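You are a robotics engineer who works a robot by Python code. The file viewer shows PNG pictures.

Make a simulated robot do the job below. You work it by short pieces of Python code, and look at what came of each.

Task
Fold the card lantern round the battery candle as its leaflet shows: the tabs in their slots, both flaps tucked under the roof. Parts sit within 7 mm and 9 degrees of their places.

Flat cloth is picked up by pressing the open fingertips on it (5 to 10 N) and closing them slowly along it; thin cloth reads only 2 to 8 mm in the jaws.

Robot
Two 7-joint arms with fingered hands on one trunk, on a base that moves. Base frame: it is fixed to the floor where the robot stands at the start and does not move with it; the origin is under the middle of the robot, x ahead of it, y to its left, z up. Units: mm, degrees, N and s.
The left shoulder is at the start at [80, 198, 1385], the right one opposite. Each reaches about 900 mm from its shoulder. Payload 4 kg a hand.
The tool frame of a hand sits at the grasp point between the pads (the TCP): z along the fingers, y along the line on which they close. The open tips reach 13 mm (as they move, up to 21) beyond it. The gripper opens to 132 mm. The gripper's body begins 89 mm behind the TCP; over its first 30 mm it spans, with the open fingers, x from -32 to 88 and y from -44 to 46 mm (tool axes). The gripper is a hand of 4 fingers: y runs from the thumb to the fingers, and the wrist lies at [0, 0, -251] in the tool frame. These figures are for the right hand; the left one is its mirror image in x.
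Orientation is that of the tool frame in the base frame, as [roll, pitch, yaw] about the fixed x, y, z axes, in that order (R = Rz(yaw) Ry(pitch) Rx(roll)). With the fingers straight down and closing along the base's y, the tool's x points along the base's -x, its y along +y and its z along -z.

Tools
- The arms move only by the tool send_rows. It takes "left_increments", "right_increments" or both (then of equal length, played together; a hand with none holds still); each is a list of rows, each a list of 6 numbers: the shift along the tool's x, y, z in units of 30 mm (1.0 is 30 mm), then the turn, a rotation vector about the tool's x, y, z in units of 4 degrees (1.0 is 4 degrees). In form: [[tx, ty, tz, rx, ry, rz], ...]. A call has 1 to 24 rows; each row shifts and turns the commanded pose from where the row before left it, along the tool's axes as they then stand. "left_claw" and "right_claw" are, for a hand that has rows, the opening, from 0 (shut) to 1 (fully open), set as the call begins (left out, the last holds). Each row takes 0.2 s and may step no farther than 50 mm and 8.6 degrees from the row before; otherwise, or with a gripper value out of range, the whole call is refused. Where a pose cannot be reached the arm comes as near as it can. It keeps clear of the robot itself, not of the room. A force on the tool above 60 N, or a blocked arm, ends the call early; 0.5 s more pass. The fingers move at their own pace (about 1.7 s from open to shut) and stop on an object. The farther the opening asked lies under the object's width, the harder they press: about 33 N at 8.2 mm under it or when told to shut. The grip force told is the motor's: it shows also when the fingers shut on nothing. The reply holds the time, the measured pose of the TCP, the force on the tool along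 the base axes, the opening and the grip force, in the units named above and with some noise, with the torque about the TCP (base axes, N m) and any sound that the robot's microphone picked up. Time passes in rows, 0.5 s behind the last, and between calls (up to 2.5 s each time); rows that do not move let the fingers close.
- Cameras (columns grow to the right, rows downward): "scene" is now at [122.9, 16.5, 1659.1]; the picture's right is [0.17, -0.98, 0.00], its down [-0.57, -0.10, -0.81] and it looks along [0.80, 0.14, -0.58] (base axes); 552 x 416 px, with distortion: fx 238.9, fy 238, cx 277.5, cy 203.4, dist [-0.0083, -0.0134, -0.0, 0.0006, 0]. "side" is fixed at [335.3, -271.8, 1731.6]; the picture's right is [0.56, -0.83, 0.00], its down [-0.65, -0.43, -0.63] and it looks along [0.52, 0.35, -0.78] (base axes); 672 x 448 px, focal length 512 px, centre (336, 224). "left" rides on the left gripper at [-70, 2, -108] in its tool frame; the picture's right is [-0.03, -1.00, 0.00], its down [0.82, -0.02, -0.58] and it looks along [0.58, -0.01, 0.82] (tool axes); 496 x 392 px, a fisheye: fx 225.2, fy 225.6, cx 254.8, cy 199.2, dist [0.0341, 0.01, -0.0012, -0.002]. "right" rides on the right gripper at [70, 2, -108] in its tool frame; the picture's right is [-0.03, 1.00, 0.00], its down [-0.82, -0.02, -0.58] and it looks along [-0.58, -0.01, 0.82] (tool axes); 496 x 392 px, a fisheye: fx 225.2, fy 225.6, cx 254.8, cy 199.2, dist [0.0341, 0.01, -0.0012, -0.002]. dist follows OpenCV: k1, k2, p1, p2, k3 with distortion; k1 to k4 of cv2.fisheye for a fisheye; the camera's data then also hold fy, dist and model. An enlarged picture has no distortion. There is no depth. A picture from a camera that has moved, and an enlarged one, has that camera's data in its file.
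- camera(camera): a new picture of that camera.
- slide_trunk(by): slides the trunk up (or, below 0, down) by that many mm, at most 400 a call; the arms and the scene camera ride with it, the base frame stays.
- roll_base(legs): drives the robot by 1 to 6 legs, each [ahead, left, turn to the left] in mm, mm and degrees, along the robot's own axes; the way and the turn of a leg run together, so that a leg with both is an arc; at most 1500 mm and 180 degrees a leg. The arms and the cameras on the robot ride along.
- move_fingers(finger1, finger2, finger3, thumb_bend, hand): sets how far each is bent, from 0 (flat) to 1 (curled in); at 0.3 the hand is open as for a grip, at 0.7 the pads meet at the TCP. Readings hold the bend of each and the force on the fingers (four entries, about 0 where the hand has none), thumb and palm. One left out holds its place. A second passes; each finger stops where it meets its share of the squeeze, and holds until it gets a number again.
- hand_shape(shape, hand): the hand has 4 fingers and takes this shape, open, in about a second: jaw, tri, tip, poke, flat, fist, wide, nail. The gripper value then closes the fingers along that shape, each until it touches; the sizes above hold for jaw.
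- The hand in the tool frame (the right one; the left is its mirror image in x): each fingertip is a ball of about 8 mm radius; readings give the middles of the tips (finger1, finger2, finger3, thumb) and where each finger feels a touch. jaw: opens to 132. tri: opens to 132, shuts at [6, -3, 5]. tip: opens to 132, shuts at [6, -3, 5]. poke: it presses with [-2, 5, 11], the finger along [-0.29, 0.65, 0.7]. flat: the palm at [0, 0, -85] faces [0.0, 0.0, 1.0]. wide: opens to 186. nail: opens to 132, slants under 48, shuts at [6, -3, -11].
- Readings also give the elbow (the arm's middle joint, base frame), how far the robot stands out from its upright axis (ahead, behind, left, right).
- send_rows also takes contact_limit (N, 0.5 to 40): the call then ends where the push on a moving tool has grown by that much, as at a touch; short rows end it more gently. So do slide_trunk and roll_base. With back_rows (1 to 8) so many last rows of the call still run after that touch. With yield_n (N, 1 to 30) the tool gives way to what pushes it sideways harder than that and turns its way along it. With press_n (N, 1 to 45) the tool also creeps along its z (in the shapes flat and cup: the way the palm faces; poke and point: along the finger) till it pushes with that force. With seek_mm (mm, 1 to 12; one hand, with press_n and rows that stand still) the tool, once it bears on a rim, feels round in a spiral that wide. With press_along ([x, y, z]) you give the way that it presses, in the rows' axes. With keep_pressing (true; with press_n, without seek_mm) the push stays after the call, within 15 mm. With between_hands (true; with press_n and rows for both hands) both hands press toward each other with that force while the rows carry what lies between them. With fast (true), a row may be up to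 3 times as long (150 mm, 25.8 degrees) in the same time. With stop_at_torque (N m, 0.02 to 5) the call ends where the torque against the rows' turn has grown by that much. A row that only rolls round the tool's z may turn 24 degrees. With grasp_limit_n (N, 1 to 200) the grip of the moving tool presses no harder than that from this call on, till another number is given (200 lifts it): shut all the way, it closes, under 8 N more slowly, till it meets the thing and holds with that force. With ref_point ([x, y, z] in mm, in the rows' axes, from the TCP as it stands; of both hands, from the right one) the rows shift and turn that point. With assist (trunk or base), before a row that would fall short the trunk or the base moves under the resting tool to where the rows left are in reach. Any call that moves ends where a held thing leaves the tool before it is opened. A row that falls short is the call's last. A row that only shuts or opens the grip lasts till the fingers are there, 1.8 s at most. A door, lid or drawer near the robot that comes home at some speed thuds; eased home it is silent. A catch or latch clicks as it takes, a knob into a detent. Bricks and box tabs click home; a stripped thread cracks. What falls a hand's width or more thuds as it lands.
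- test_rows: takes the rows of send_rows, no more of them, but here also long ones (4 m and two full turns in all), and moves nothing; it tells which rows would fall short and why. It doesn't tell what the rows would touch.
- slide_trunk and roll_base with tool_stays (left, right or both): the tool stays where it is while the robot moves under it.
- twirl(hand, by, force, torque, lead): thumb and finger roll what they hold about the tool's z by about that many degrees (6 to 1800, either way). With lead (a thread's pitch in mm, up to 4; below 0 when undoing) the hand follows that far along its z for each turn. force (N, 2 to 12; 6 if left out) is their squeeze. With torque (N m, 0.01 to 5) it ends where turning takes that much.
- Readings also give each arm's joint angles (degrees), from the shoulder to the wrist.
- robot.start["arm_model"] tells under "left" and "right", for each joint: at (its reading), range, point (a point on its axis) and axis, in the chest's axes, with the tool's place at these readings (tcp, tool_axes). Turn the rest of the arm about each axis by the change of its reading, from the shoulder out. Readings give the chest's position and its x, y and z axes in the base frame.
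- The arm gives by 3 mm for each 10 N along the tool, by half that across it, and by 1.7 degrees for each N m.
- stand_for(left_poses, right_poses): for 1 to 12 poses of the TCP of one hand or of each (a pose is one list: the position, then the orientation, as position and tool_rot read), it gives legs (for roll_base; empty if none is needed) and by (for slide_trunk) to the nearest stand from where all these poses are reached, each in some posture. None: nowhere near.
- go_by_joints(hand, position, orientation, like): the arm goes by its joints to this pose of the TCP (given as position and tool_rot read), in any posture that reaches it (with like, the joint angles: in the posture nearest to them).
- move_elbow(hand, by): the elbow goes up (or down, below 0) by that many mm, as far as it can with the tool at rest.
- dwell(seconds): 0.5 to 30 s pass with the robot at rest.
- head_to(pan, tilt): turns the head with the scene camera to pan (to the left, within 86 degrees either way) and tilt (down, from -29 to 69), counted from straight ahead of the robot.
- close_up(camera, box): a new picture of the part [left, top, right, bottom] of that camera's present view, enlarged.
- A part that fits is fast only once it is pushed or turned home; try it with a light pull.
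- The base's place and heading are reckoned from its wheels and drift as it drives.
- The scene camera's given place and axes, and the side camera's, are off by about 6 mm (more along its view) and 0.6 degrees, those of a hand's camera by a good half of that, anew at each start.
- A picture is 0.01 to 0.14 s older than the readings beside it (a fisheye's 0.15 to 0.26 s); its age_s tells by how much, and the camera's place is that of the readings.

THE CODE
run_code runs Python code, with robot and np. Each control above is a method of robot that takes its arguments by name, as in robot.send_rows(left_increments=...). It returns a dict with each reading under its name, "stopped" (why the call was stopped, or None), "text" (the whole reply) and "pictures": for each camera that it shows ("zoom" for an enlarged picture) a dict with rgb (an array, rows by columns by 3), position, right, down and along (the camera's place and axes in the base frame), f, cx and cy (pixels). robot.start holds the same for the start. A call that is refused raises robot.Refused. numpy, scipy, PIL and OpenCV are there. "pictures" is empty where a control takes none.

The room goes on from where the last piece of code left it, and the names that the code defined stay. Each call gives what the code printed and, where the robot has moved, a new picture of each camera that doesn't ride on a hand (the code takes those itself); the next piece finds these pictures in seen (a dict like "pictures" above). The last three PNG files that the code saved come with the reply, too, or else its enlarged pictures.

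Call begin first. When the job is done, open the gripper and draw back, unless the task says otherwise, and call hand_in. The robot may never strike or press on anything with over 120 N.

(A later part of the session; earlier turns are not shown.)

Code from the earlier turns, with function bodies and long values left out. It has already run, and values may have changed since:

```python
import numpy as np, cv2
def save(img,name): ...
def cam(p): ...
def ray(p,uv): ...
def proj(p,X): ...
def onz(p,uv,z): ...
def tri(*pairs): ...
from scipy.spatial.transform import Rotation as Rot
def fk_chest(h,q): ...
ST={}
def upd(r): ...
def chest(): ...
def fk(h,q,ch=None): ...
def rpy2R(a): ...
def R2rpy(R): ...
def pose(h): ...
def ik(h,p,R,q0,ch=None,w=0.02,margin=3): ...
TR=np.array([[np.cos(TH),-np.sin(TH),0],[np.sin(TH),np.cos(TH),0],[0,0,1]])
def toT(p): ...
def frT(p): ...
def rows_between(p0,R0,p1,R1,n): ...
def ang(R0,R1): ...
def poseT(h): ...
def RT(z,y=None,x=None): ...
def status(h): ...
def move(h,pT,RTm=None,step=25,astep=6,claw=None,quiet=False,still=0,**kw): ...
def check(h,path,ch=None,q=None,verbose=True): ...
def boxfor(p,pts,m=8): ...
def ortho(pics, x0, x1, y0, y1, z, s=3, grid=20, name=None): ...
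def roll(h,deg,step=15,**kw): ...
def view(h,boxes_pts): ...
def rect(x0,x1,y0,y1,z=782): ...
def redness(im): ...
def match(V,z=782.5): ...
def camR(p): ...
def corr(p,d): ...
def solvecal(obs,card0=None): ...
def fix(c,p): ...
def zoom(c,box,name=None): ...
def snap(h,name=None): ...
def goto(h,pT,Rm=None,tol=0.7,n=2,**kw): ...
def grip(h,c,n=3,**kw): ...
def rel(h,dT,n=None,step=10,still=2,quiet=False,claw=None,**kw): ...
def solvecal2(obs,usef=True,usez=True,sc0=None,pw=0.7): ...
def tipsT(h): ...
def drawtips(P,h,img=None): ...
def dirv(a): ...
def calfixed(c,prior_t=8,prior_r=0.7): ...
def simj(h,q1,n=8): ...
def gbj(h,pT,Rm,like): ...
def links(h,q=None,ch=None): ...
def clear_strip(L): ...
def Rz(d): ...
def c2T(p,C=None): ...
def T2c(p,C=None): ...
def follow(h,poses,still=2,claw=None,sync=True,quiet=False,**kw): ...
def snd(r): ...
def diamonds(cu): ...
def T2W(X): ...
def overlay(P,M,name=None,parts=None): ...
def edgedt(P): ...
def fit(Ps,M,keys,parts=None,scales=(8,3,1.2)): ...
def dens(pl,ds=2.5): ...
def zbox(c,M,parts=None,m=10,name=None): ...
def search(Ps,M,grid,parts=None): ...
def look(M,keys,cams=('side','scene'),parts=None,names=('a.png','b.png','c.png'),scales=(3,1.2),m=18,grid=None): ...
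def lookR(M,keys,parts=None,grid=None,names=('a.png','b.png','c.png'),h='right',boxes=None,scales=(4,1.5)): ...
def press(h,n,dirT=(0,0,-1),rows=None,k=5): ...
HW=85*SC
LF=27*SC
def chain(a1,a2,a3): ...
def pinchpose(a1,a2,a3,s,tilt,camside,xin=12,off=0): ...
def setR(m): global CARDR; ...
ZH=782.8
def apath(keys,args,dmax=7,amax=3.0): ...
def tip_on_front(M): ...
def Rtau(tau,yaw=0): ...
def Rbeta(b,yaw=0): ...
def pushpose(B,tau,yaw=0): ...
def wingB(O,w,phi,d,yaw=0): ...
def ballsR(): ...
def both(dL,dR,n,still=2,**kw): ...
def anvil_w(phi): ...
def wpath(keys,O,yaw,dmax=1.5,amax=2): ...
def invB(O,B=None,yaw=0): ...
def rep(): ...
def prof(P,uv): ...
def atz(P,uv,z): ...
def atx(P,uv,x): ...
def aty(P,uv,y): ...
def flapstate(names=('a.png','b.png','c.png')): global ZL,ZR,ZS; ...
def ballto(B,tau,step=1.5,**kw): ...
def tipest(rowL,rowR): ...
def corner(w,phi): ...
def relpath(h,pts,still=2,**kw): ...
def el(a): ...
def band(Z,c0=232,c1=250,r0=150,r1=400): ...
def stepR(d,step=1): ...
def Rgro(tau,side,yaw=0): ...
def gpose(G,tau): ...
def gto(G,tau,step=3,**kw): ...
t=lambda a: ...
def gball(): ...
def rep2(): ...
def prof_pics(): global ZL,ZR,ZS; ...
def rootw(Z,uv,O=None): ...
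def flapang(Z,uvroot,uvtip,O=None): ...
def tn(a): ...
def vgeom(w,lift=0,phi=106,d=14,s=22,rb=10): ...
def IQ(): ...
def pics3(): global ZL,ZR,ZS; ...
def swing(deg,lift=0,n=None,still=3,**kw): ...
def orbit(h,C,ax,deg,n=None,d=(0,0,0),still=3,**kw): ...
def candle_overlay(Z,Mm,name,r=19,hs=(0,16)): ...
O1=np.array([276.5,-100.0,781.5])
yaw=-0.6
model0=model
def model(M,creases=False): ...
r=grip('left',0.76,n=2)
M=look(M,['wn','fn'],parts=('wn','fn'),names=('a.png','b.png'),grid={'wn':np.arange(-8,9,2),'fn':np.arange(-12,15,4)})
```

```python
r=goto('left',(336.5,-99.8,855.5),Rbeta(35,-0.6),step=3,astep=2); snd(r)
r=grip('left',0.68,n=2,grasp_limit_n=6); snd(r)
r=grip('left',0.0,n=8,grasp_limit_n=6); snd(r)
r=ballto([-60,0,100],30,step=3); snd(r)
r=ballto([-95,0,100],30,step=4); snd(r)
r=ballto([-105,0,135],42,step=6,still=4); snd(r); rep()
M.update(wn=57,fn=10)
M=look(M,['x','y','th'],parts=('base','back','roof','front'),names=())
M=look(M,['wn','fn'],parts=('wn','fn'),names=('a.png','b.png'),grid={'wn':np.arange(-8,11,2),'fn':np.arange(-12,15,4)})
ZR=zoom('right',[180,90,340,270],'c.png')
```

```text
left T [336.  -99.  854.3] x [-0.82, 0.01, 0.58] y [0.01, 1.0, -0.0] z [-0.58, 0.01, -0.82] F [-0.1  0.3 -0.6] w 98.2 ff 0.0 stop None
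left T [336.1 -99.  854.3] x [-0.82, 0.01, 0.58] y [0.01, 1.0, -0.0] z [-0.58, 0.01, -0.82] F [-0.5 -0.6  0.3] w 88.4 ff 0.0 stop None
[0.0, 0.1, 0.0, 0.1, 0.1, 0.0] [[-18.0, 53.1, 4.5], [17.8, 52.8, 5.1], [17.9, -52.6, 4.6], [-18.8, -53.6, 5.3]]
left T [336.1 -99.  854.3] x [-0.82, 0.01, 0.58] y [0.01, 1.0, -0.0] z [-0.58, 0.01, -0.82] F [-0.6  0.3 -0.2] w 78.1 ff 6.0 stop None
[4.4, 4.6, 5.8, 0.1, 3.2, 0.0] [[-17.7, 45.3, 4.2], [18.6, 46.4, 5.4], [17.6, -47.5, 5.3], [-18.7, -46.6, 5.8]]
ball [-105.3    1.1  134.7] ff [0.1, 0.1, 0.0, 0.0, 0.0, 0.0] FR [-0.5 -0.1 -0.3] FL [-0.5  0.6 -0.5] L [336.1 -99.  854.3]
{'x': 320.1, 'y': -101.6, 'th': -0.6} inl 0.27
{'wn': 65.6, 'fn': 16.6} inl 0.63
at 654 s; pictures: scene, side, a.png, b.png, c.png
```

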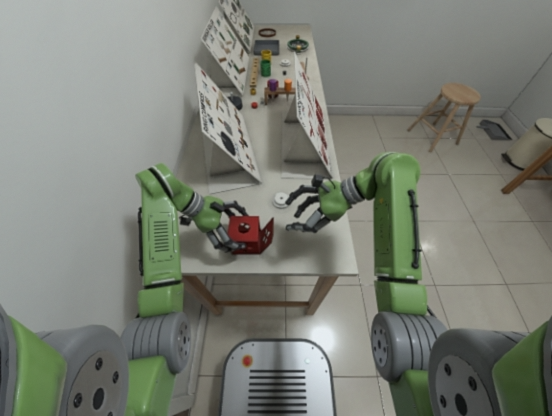

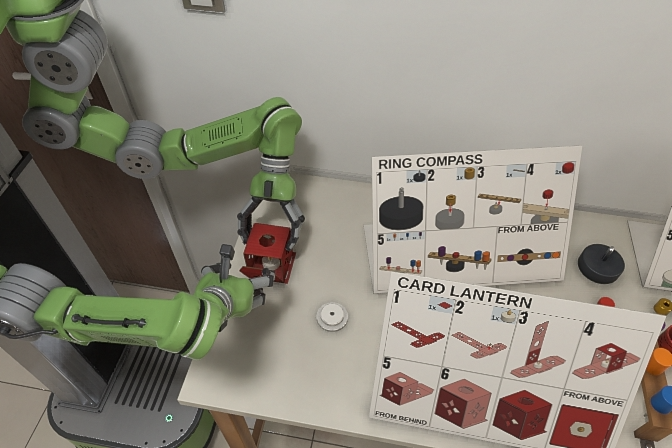

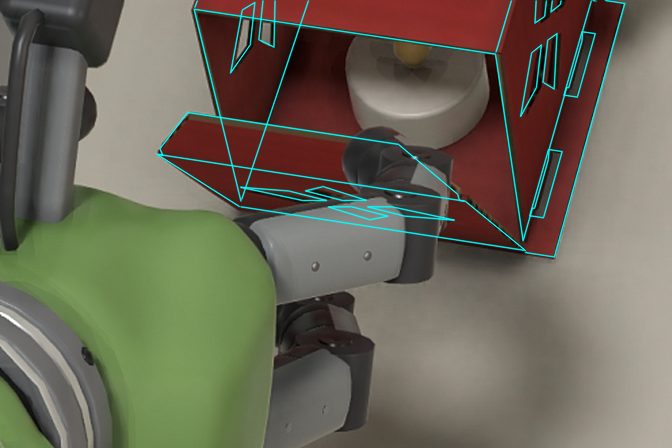

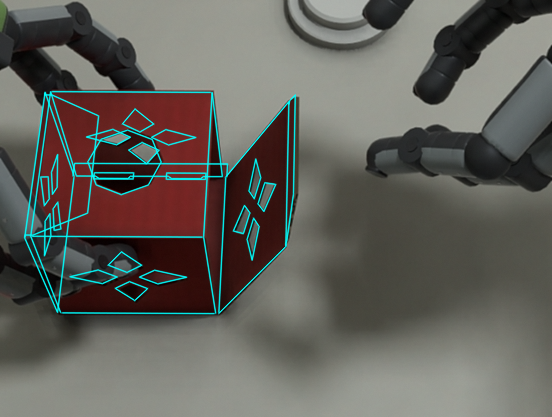

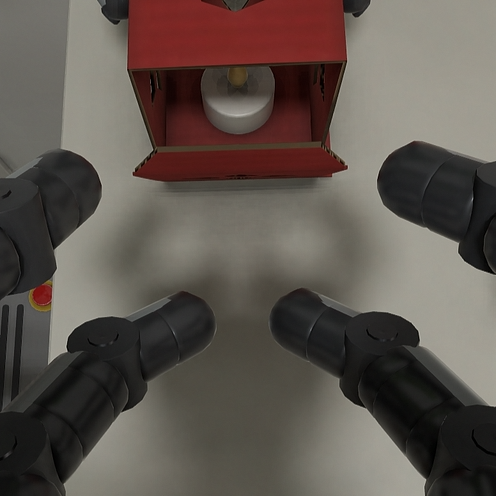

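```python
r=ballto([-90,0,165],42,step=10); snd(r)
grip('right',0.06,n=5,grasp_limit_n=8); grip('right',0,n=5,grasp_limit_n=8)
tt=lambda a:np.array([-np.cos(np.radians(a)),0,np.sin(np.radians(a))])
tip=HW*tt(M['wn'])+LF*tt(M['wn']+M['fn'])+[-1.5,0,0]; print(tip)
check('right',[gpose([-85,0,160],45),gpose(tip-25*el(75),72),gpose([-39,0,79],72)])
r=move('right',O1+[-85,0,165],Rgro(45,1,yaw),quiet=True); snd(r)
gto(tip-24*el(75),72,step=6,still=4); status('right'); print(ST['right_joint angles']); rep2()
snap('right','a.png'); ZR=zoom('right',[190,130,330,270],'b.png'); zoom('scene',[225,195,315,265],'c.png');
```

```text
right T [ 195.4 -100.4  963.1] x [0.67, -0.01, 0.74] y [-0.01, -1.0, -0.0] z [0.74, -0.01, -0.67] F [-0.2  0.1 -0.4] w 7.8 ff 0.0 stop None
[0.1, 0.0, 0.1, 0.1, 0.0, 0.1] [[17.8, 12.2, 4.4], [-18.1, 11.7, 5.5], [-18.0, -12.2, 5.5], [18.7, -12.8, 5.7]]
right T [ 195.4 -100.4  963.1] x [0.67, -0.01, 0.74] y [-0.01, -1.0, -0.0] z [0.74, -0.01, -0.67] F [-0.   0.4  0.1] w 0.0 ff 7.9 stop None
[0.0, 0.1, 0.1, 0.1, 0.1, 0.0] [[18.3, 7.2, 5.2], [-17.7, 5.3, 5.0], [-18.3, -6.5, 5.3], [18.4, -4.0, 4.3]]
[-41.1   0.  106.2]
[188. -99. 945.] err 0.0 [   3.  -22.   71.   76.  116. -154.   -1.] elbow [ 24. 175. 981.] wrist [  10.  -97. 1123.]
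[227. -99. 917.] err 0.0 [ -19.  -19.   80.   64.   91. -161.   11.] elbow [  63.  158. 1011.] wrist [ 150.  -99. 1156.]
[ 236. -100.  865.] err 0.0 [ -20.  -16.   65.   72.   81. -151.    1.] elbow [ 63. 164. 976.] wrist [ 158.  -99. 1104.]
right T [227.4 -99.2 914. ] x [0.01, 1.0, 0.0] y [0.95, -0.01, 0.3] z [0.3, -0.0, -0.95] F [-0.4 -0.1 -0.6] w 0.0 ff 8.2 stop None
[-19.1, -21.0, 81.0, 63.2, 86.3, -156.8, 6.4]
groove [-47.1   0.5 127.9] r 136.3 ff [0.0, 0.1, 0.0, 0.0, 0.1, 0.1] FR [ 0.2  0.9 -0.5] w 0.0
at 665 s; pictures: scene, side, a.png, b.png, c.png
```

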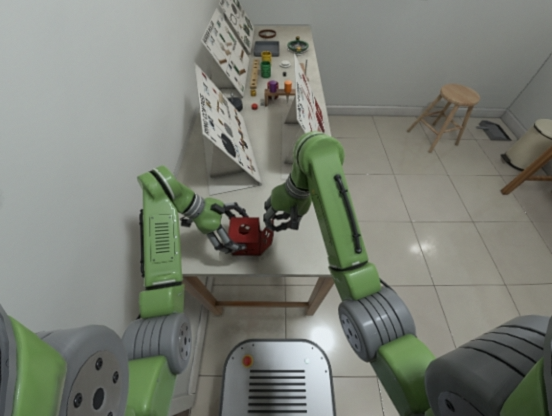

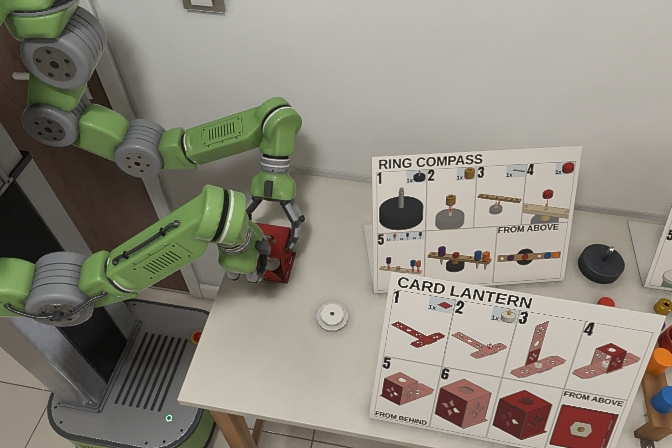

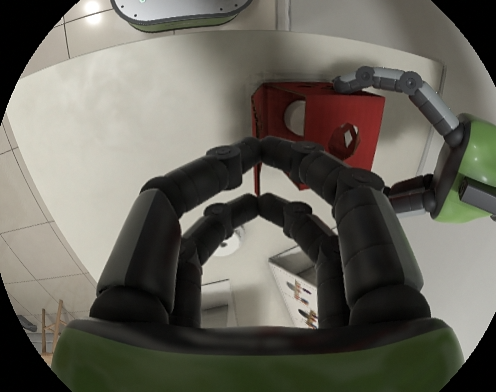

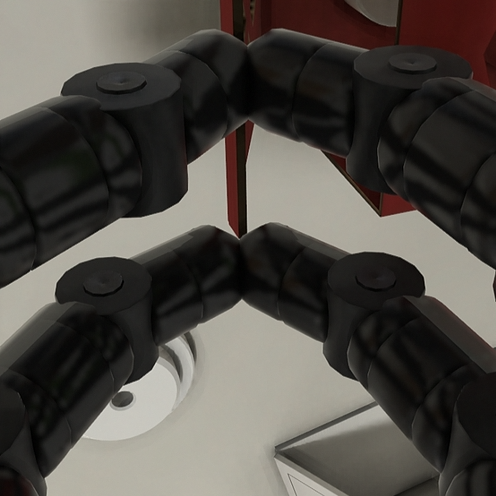

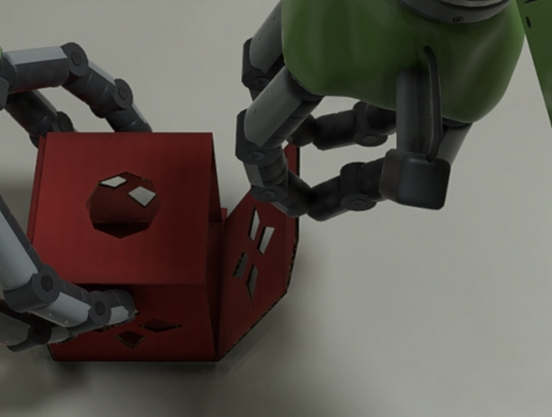

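```python
r=rel('right',16*el(72),step=2,still=1,contact_limit=5); snd(r); rep2()
r=rel('right',9*el(80),step=0.8,still=2,contact_limit=9); snd(r); rep2(); prof_pics()
```

```text
right T [232.3 -99.4 900.1] x [0.01, 1.0, 0.0] y [0.95, -0.01, 0.3] z [0.3, -0.0, -0.95] F [-0.7 -0.   0. ] w 0.0 ff 7.4 stop None
groove [-42.2   0.3 114.1] r 121.7 ff [0.0, 0.1, 0.0, 0.0, 0.0, 0.0] FR [-0.7 -0.   0. ] w 0.0
right T [232.5 -99.2 891.8] x [0.01, 1.0, 0.0] y [0.95, -0.01, 0.3] z [0.3, -0.0, -0.95] F [-0.2 -0.5  1.5] w 0.0 ff 4.6 stop None
groove [-42.1   0.6 105.7] r 113.8 ff [0.1, 0.1, 0.0, 0.0, 0.0, 0.0] FR [ 0.2 -0.3  1.4] w 0.0
at 672 s; pictures: scene, side, a.png, b.png
```

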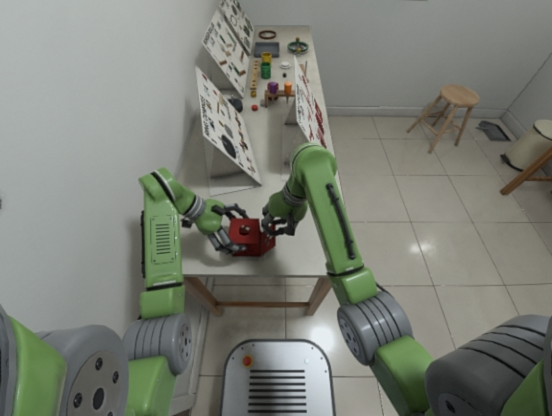

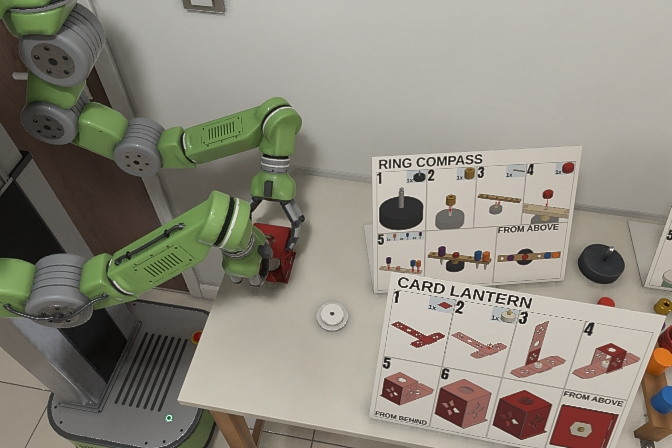

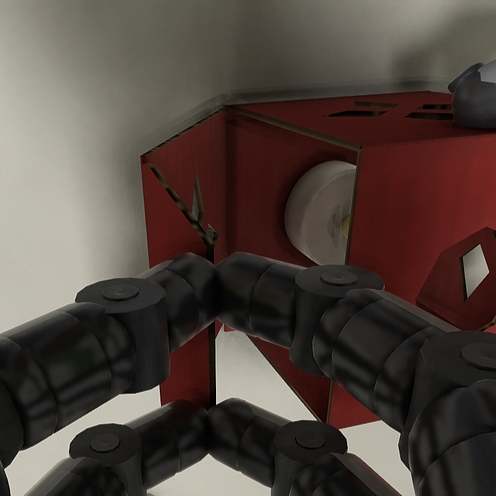

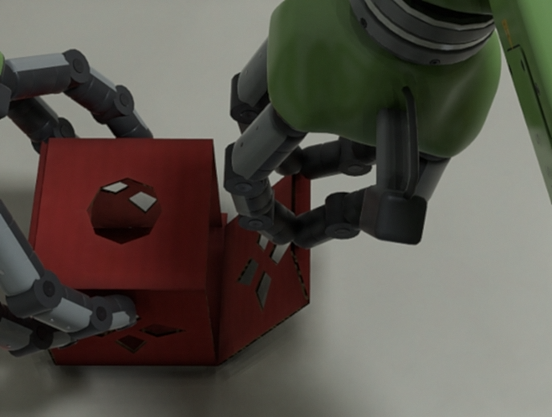

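```python
flapang(ZR,(143,157),(216,237))
r=rel('right',[1.8,0,-18],step=1,still=3,contact_limit=9); snd(r); rep2(); prof_pics()
```

```text
w 59.1 root y 38.0 phi,y options [(np.float64(49.2), np.float64(26.2)), (np.float64(156.1), np.float64(12.3))]  by y: phi 54.7 len 24.5
right T [235.9 -99.7 873.5] x [0.01, 1.0, 0.0] y [0.95, -0.01, 0.3] z [0.3, -0.0, -0.95] F [-0.4 -0.2  0.6] w 0.0 ff 8.0 stop None
groove [-38.7   0.1  87.5] r 95.7 ff [0.0, 0.1, 0.0, 0.1, 0.0, 0.0] FR [-0.6 -0.8  0.5] w 0.0
at 677 s; pictures: scene, side, a.png, b.png
```

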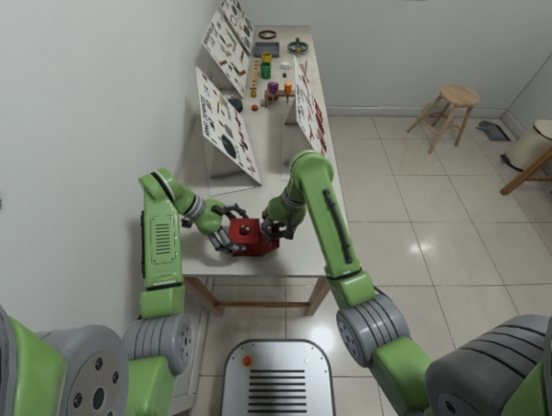

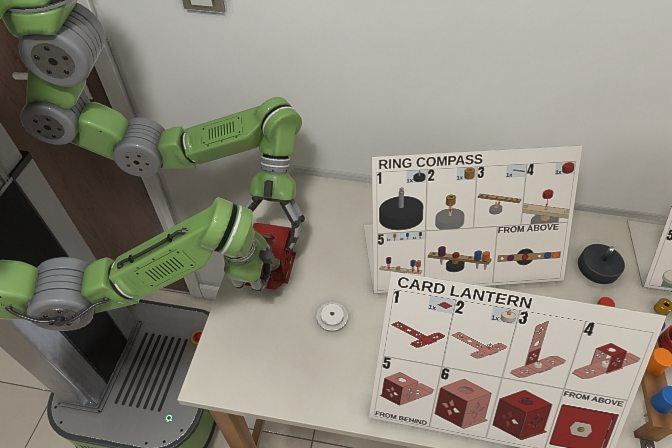

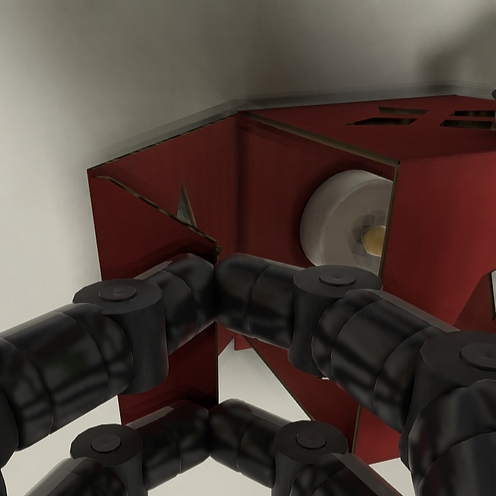

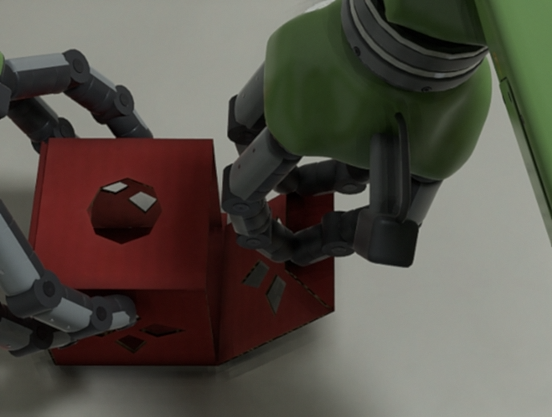

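```python
flapang(ZR,(90,171),(218,243))
r=rel('right',7.6*el(72),step=1,still=3,contact_limit=9); snd(r); rep2()
ZR1=zoom('right',[195,60,345,230],'c.png')
r=rel('right',-32*el(72),step=2,still=4); snd(r); rep2(); prof_pics()
```

```text
w 49.5 root y 39.7 phi,y options [(np.float64(95.8), np.float64(26.4)), (np.float64(128.2), np.float64(21.4))]  by y: phi 94.4 len 27.7
right T [237.7 -98.8 869. ] x [0.01, 1.0, 0.0] y [0.95, -0.01, 0.3] z [0.3, -0.0, -0.95] F [ 0.4 -0.3  1.6] w 0.0 ff 8.2 stop None
groove [-36.8   1.   82.9] r 90.7 ff [0.0, 0.0, 0.0, 0.1, 0.0, 0.1] FR [-0.9 -0.1  0.7] w 0.0
right T [227.  -98.7 896.3] x [0.01, 1.0, 0.0] y [0.95, -0.01, 0.3] z [0.3, -0.0, -0.95] F [ 0.2 -0.1  0.4] w 0.0 ff 7.6 stop None
groove [-47.5   1.  110.2] r 120.0 ff [0.0, 0.1, 0.1, 0.0, 0.0, 0.0] FR [ 0.8  0.2 -0.1] w 0.0
at 685 s; pictures: scene, side, c.png, a.png, b.png
```

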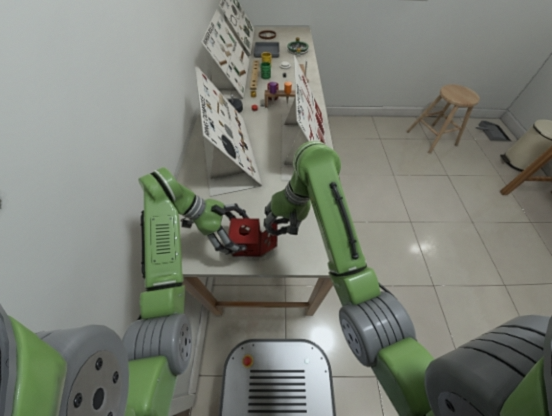

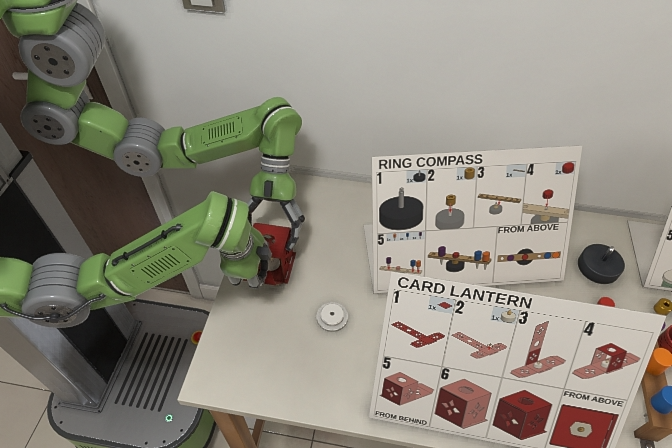

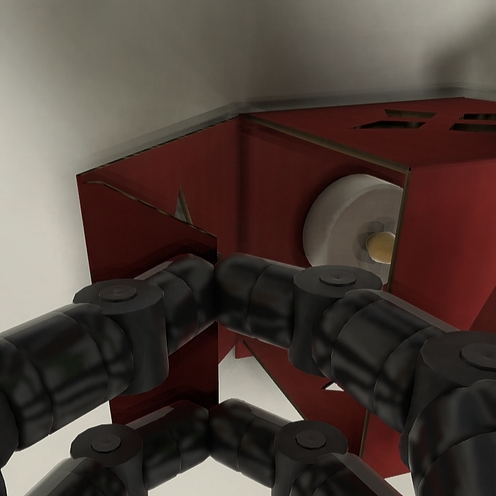

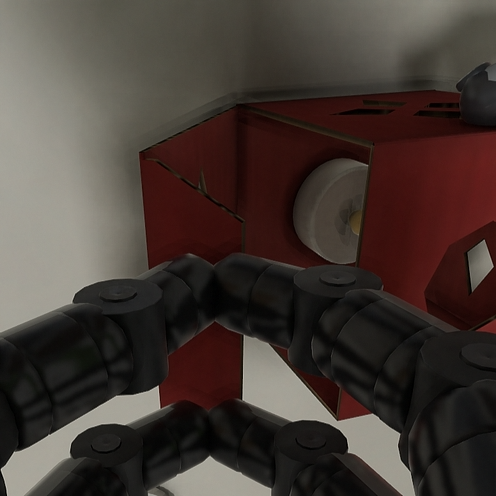

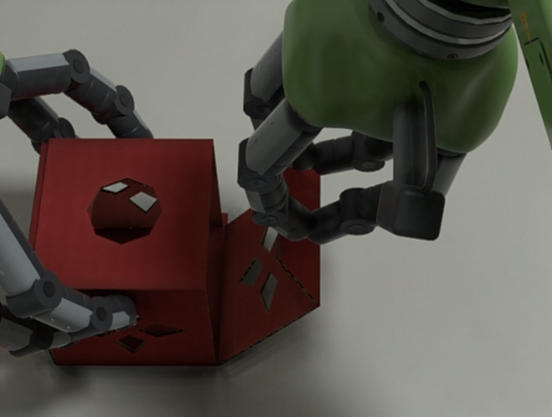

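```python
flapang(ZR1,(78,175),(218,236))
flapang(ZR,(140,152),(244,220))
print('roof corners',atz(ZR,(373,142),781.5+89.7)-O1,atz(ZR,(337,419),781.5+89.7)-O1,'hinge',atz(ZR,(236,105),782.5)-O1)
M.update(wn=57,fn=73); M=look(M,['wn','fn'],parts=('wn','fn'),names=('a.png','b.png'),grid={'wn':np.arange(-6,7,2),'fn':np.arange(-10,11,5)})
for w,l in((50,12),(70,12),(70,0),(76,0),(78,0)): print(w,l,vgeom(w,l))
```

```text
w 47.9 root y 39.7 phi,y options [(np.float64(113.7), np.float64(26.6)), (np.float64(113.7), np.float64(26.6))]  by y: phi 113.5 len 28.1
w 54.4 root y 38.7 phi,y options [(np.float64(80.6), np.float64(25.4)), (np.float64(128.7), np.float64(18.9))]  by y: phi 78.9 len 27.9
roof corners [ 1.1 39.4 89.7] [  0.9 -40.   89.7] hinge [-0.3 39.   1. ]
{'wn': 54.6, 'fn': 78.5} inl 0.30
50 12 (array([-55.8,   0. ,  71.4]), np.float64(3.365840000251424), np.float64(38.176475492843984), array([-54.7,   0. ,  90.4]), array([-57. ,   0. ,  52.3]))
70 12 (array([-28.1,   0. ,  86.2]), np.float64(23.36584000025141), np.float64(38.176475492844), array([-20.5,   0. , 103.7]), array([-35.6,   0. ,  68.7]))
70 0 (array([-24. ,   0. ,  74.9]), np.float64(23.36584000025141), np.float64(38.176475492843984), array([-16.4,   0. ,  92.4]), array([-31.5,   0. ,  57.4]))
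76 0 (array([-16.,   0.,  77.]), np.float64(29.365840000251424), np.float64(38.17647549284399), array([-6.6,  0. , 93.6]), array([-25.4,   0. ,  60.4]))
78 0 (array([-13.3,   0. ,  77.5]), np.float64(31.36584000025141), np.float64(38.17647549284399), array([-3.4,  0. , 93.8]), array([-23.2,   0. ,  61.2]))
at 685 s; pictures: a.png, b.png
```

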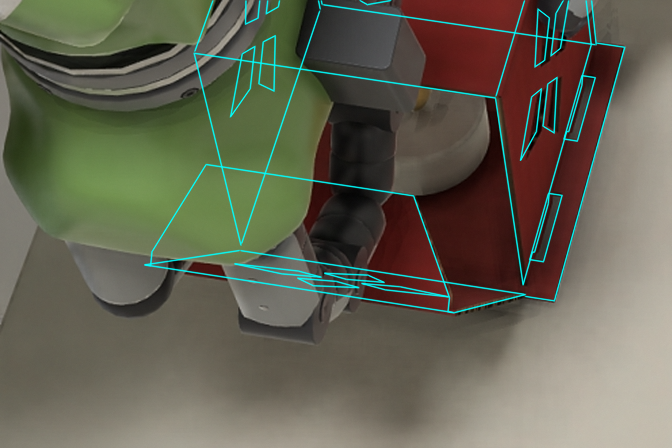

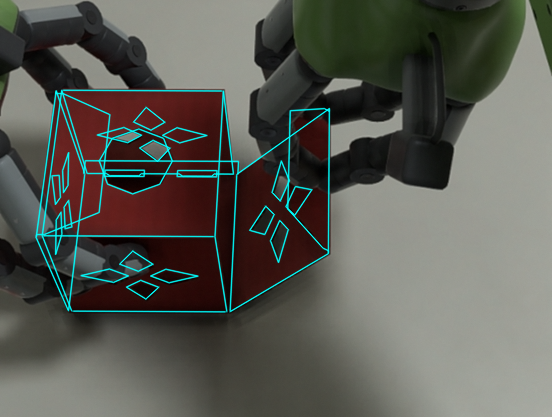

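```python
O1=np.array([276.2,-100.3,781.5])
G0,t0,_,_,_=vgeom(54,12); print(G0,t0)
check('right',[gpose([-85,0,115],55),gpose([-80,0,82],15),gpose(G0+[-18,0,-4],t0),gpose(G0,t0),gpose(*vgeom(62,12)[:2]),gpose(*vgeom(70,12)[:2])])
r=gto([-85,0,115],58,step=6,claw=0.168)
r=gto([-85,0,84],20,step=5)
r=gto(G0+[-20,0,-4],t0,step=4,still=3); status('right'); print(ST['right_joint angles'],ST['right_fingertips']); IQ()
snap('right','c.png'); prof_pics()
```

```text
[-50.7   0.   75.1] 7.365840000251424
[188. -99. 901.] err 0.0 [  -3.  -27.   75.   70.   94. -143.  -14.] elbow [ 31. 189. 997.] wrist [  44.  -98. 1106.]
[191. -99. 865.] err 0.0 [  12.  -22.   56.   58.  120. -128.  -46.] elbow [ 15. 202. 957.] wrist [-51. -97. 930.]
[ 203. -100.  853.] err 0.0 [  12.  -19.   50.   53.  125. -125.  -53.] elbow [ 15. 197. 949.] wrist [-47. -97. 885.]
[ 221. -100.  857.] err 0.0 [   9.  -20.   51.   55.  123. -121.  -54.] elbow [ 18. 201. 948.] wrist [-29. -97. 889.]
[ 232. -100.  864.] err 0.0 [   6.  -23.   55.   60.  115. -118.  -49.] elbow [ 22. 207. 954.] wrist [-11. -97. 931.]
[ 244. -100.  870.] err 0.0 [   2.  -25.   59.   65.  106. -117.  -44.] elbow [ 26. 209. 960.] wrist [ 13. -98. 969.]
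right T [201.1 -98.7 853. ] x [0.01, 1.0, 0.0] y [0.13, -0.0, 0.99] z [0.99, -0.01, -0.13] F [0.3 0.3 0.2] w 22.1 ff 0.1 stop None
[11.9, -18.5, 49.1, 53.9, 125.5, -125.3, -53.1] [[16.9, 19.3, 4.9], [-17.4, 18.6, 5.0], [-18.0, -18.8, 4.8], [18.1, -18.9, 5.3]]
I [-67.8   0.6  89.7] Q [-72.5   0.9  52.2] ff [0.1, 0.1, 0.0, 0.1, 0.0, 0.0] F [0.3 0.3 0.2]
at 691 s; pictures: scene, side, c.png, a.png, b.png
```

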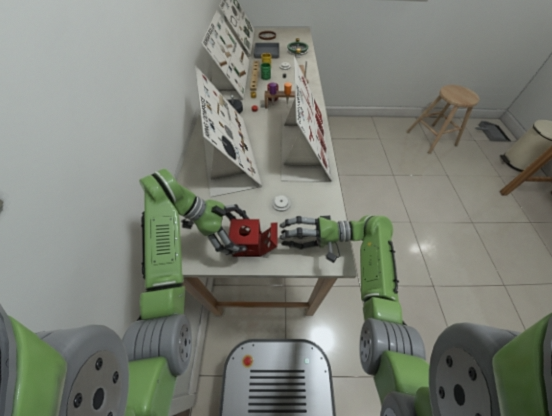

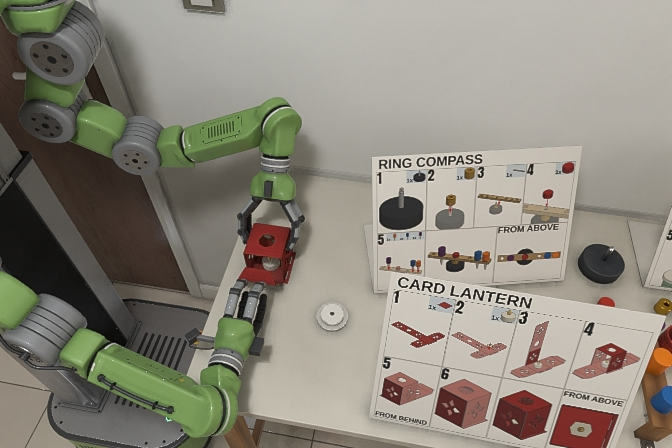

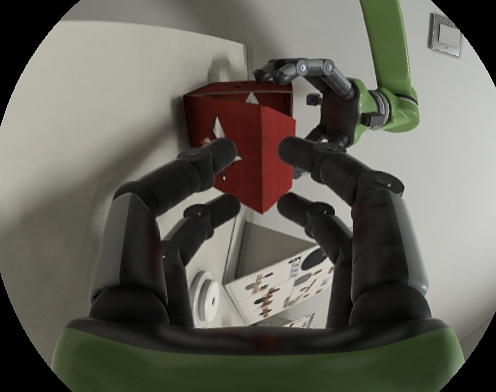

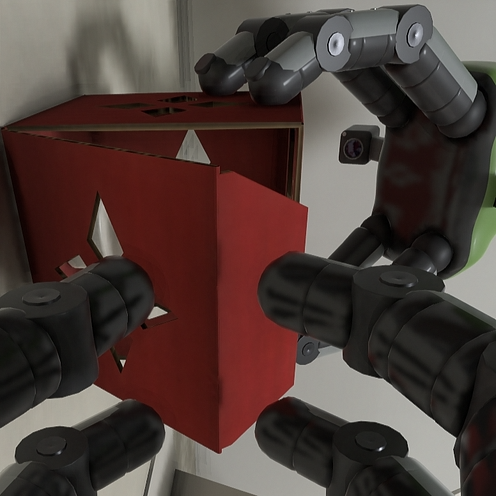

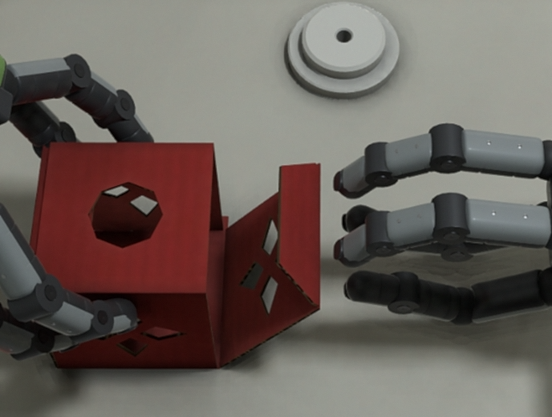

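```python
r=gto(G0+[-1,0,0],t0,step=2.5,still=0,contact_limit=5)
r=follow('right',[gpose(*vgeom(w,12)[:2]) for w in np.arange(55,70.1,1)],still=3,contact_limit=5,quiet=True); IQ()
def Gnow(): return invB(O1,tipsT('right').mean(0),yaw)
def toG(Gt,step=0.8,**kw):
    d=Rz(yaw)@(np.array(Gt,float)-Gnow()); r=rel('right',d,step=step,still=3,quiet=True,**kw); snd(r); IQ(); return r
r=toG([-27.3,0,80.5],contact_limit=8)
r=toG([-25.8,0,75],contact_limit=8)
pics3()
```

```text
I [-21.4  -1.3 104.4] Q [-36.2  -0.9  69.7] ff [0.0, 0.1, 0.0, 0.0, 0.0, 0.0] F [ 0.7 -0.1  0.1]
I [-20.2   0.7  97.6] Q [-35.    1.   62.8] ff [0.0, 0.0, 0.0, 0.0, 0.0, 0.1] F [-0.2  0.4 -0.3]
I [-17.4  -0.4  92.7] Q [-32.1  -0.1  57.9] ff [0.5, 0.3, 0.0, 0.0, 0.0, 0.1] F [0.2 0.  0.8]
at 702 s; pictures: scene, side, a.png, b.png, c.png
```

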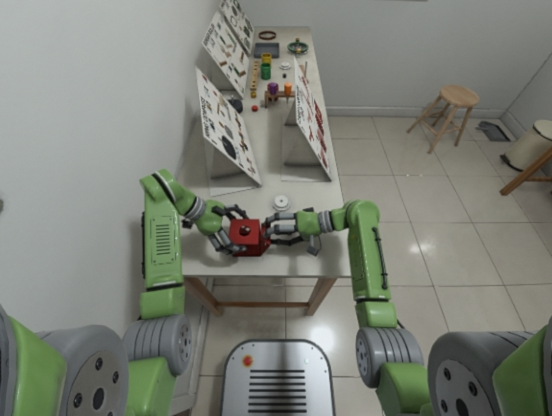

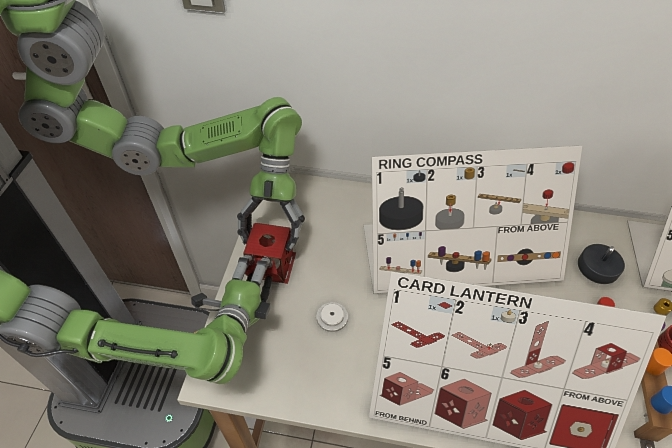

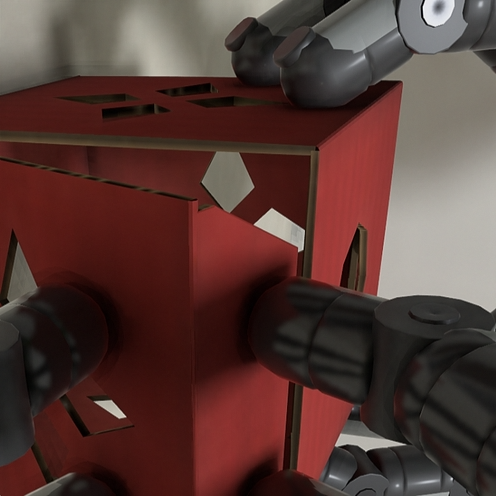

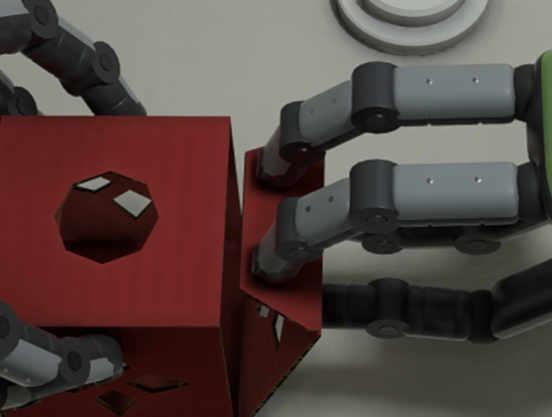

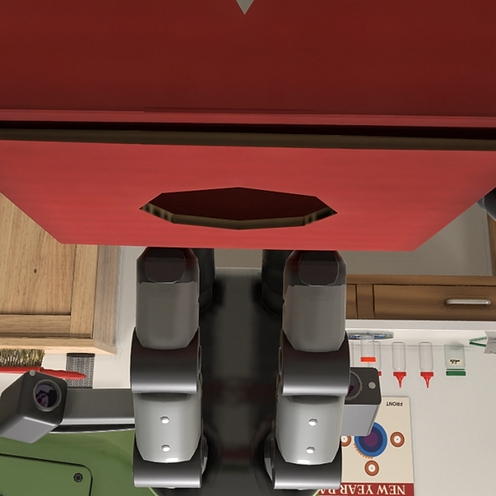

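```python
r=toG([-25.6,0,73.2],step=0.6,contact_limit=8)
pics3()
flapang(ZR,(190,200),(287,245))
```

```text
I [-19.2  -0.3  90.6] Q [-33.9   0.   55.8] ff [0.6, 0.7, 0.0, 0.1, 0.0, 0.0] F [-0.6 -0.6  1. ]
w 66.3 root y 40.2 phi,y options [(np.float64(-24.0), np.float64(42.3)), (np.float64(101.5), np.float64(27.2))]  by y: phi 101.6 len 27.6
at 704 s; pictures: scene, side, a.png, b.png, c.png
```

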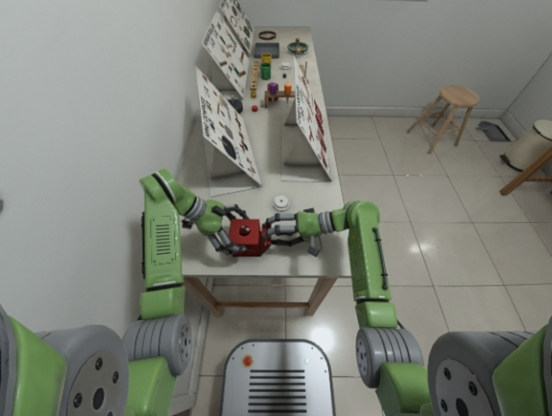

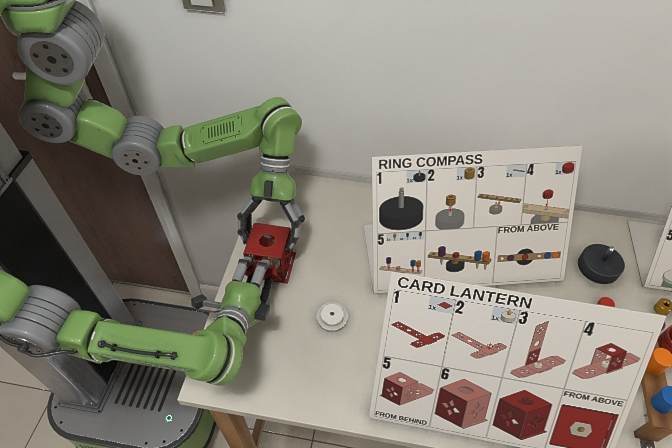

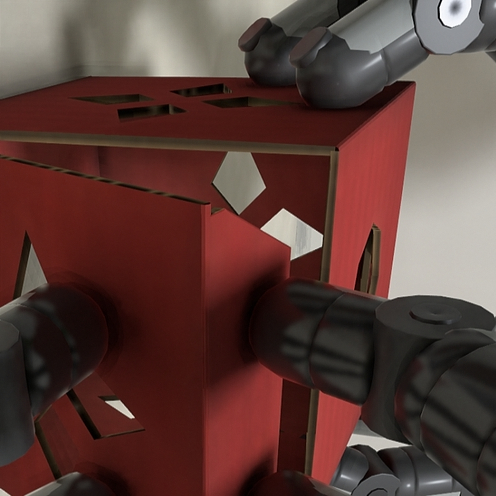

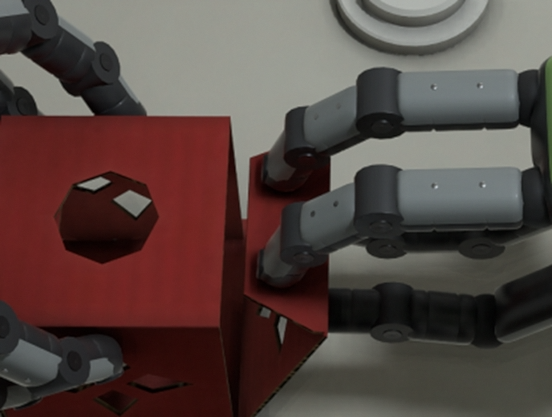

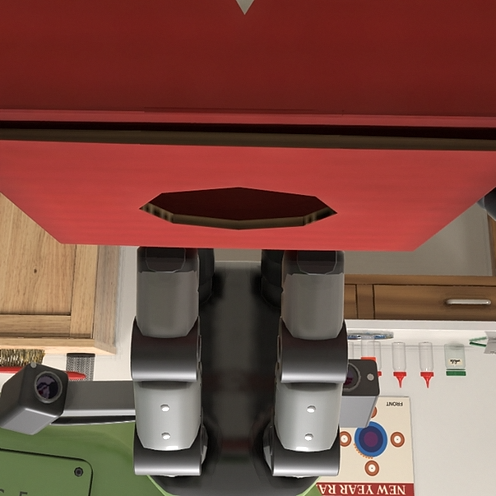

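```python
flapang(ZR,(207,205),(290,247))
swing(4,lift=-0.3,contact_limit=3,still=2); IQ()
swing(2.2,lift=0.7,contact_limit=3,still=3); IQ(); pics3()
```

```text
w 68.4 root y 39.0 phi,y options [(np.float64(-29.8), np.float64(41.5)), (np.float64(102.6), np.float64(25.9))]  by y: phi 102.6 len 27.5
I [-12.8  -0.5  90.6] Q [-29.9  -0.3  56.9] ff [0.4, 0.1, 0.0, 0.0, 0.1, 0.1] F [-0.5 -0.3  1.2]
I [-9.   0.3 92.1] Q [-27.4   0.6  59.1] ff [0.4, 0.4, 0.0, 0.1, 0.1, 0.1] F [ 0.2 -0.2 -0.4]
at 708 s; pictures: scene, side, a.png, b.png, c.png
```

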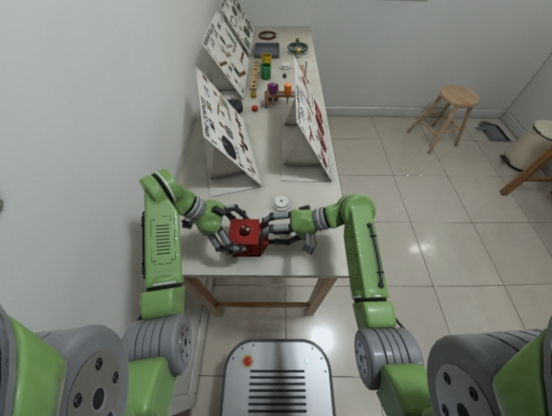

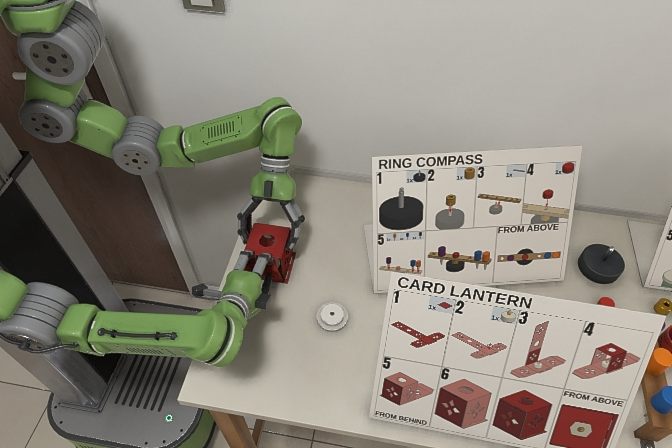

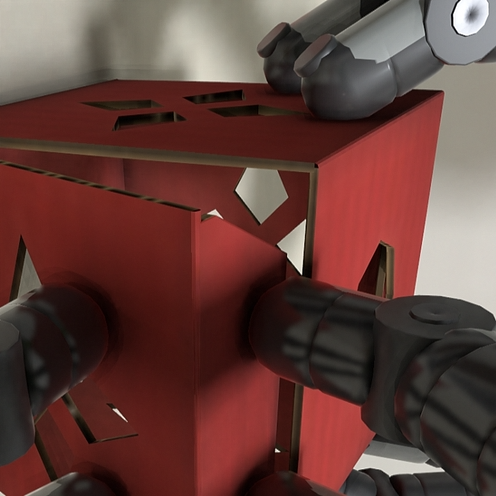

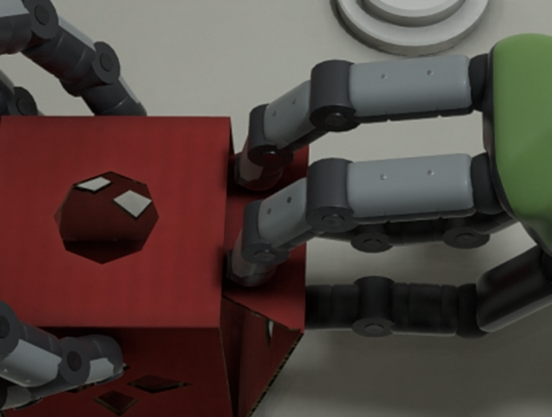

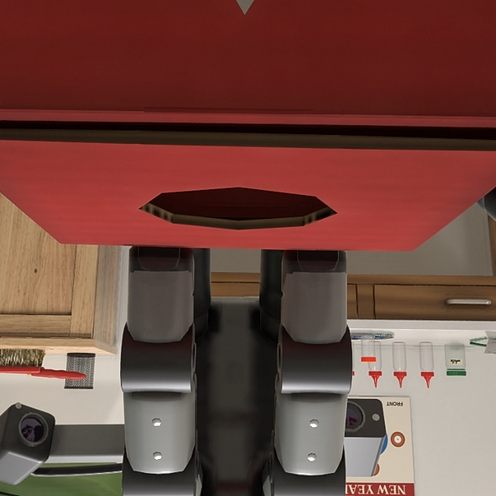

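```python
swing(1.0,lift=1.6,n=3,contact_limit=3,still=1); IQ()
swing(1.4,lift=3.4,n=4,contact_limit=3,still=1); IQ()
swing(3,lift=4,n=5,contact_limit=3); IQ(); pics3()
```

```text
I [-7.6 -0.  93. ] Q [-26.6   0.3  60.4] ff [0.3, 0.2, 0.1, 0.0, 0.0, 0.0] F [-0.7 -0.9  0.2]
I [-6.7  0.4 97.1] Q [-26.4   0.6  64.8] ff [0.0, 0.1, 0.2, 0.0, 0.2, 0.0] F [-0.2  0.8  0.1]
I [  0.1   0.3 102. ] Q [-21.3   0.5  70.9] ff [0.0, 0.0, 0.2, 0.1, 0.1, 0.1] F [-1.   0.5 -0.1]
at 712 s; pictures: scene, side, a.png, b.png, c.png
```

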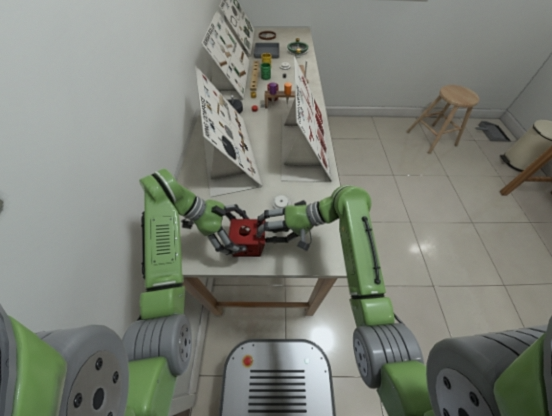

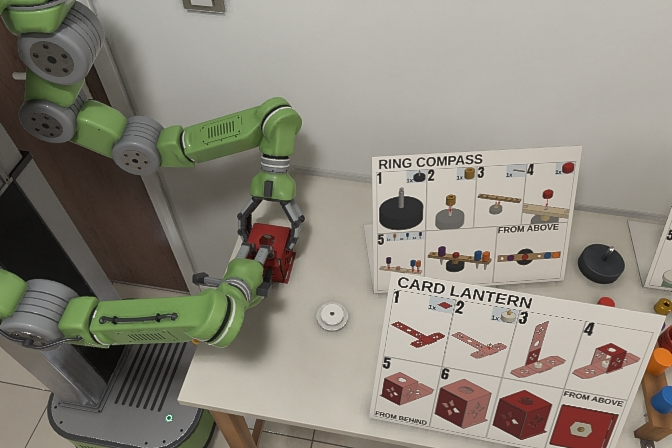

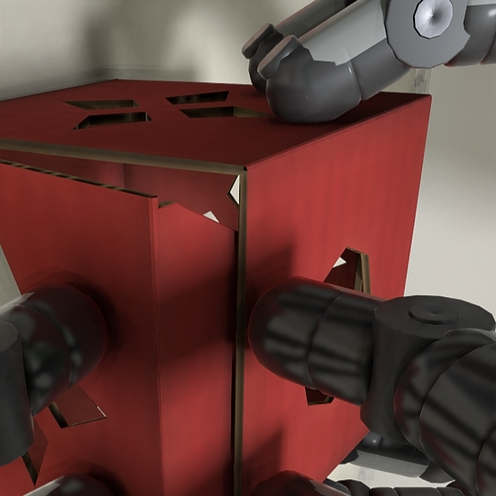

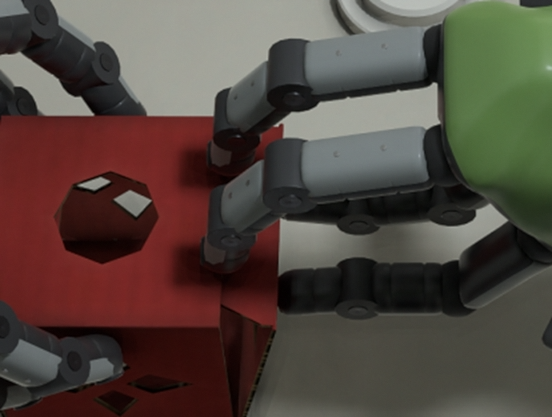

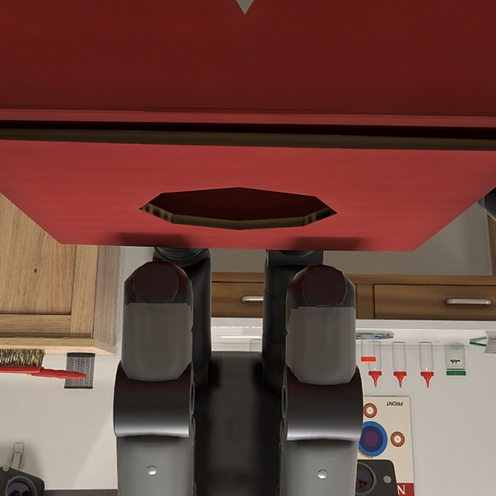

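```python
r=rel('right',[7,0,0],step=0.7,still=2,contact_limit=3,quiet=True); snd(r); IQ()
for i in range(6):
    r=rel('right',(1.5,0,0),n=2,still=2,quiet=True,contact_limit=3); snd(r)
    r=upd(robot.dwell(seconds=0.5)); snd(r); IQ(); print('   L',poseT('left')[0],np.array(ST['left_force'])@TR)
    f=ST['right_finger forces']
    if f[2]+f[4]>3: break
ZR=zoom('right',[215,70,315,170],'b.png'); Zs=zbox('side',dict(M,wn=89,fn=92),parts=['wn','fn'],m=6,name='c.png'); ZS=zoom('scene',[215,195,285,255],'a.png')
```

```text
I [  7.5   1.7 100.9] Q [-13.9   2.   69.8] ff [0.0, 0.0, 0.2, 0.1, 0.1, 0.1] F [-0.1  0.6 -0.4]
I [  7.7   1.8 101.3] Q [-13.8   2.   70.2] ff [0.0, 0.0, 0.2, 0.0, 0.1, 0.1] F [-0.2  0.7 -0.3]
   L [336.1 -99.  854.3] [-0.  -0.3  0.4]
I [  9.2   0.1 101.7] Q [-12.4   0.5  70.7] ff [0.1, 0.0, 0.4, 0.0, 0.1, 0.0] F [-0.  -0.1 -0.3]
   L [336.3 -98.9 854.3] [ 0.5  0.1 -0.4]
I [  8.7   0.4 102. ] Q [-12.4   0.6  70.3] ff [0.1, 0.1, 2.9, 0.1, 0.1, 0.0] F [-2.6  0.2  0.9]
   L [335.8 -98.5 854.8] [ 2.4 -0.2  0. ]
I [ 10.6   1.5 101.7] Q [-11.1   1.5  70.5] ff [0.1, 0.0, 2.4, 0.0, 0.4, 0.0] F [-3.7  0.5  0.9]
   L [335.9 -98.7 854.8] [2.5 0.2 0. ]
I [ 12.3   1.1 100.8] Q [-8.7  1.6 69.8] ff [0.0, 0.0, 3.0, 0.0, 0.0, 0.0] F [-3.2 -0.3  0.4]
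   L [335.9 -98.7 854.8] [2.9 0.3 1. ]
I [ 13.7  -0.8 102.5] Q [-8.  -0.6 71.5] ff [0.0, 0.1, 3.0, 0.1, 0.0, 0.0] F [-2.7 -0.8  1.9]
   L [335.9 -98.6 854.8] [ 3.8 -0.4 -0.1]
at 724 s; pictures: scene, side, b.png, c.png, a.png
```

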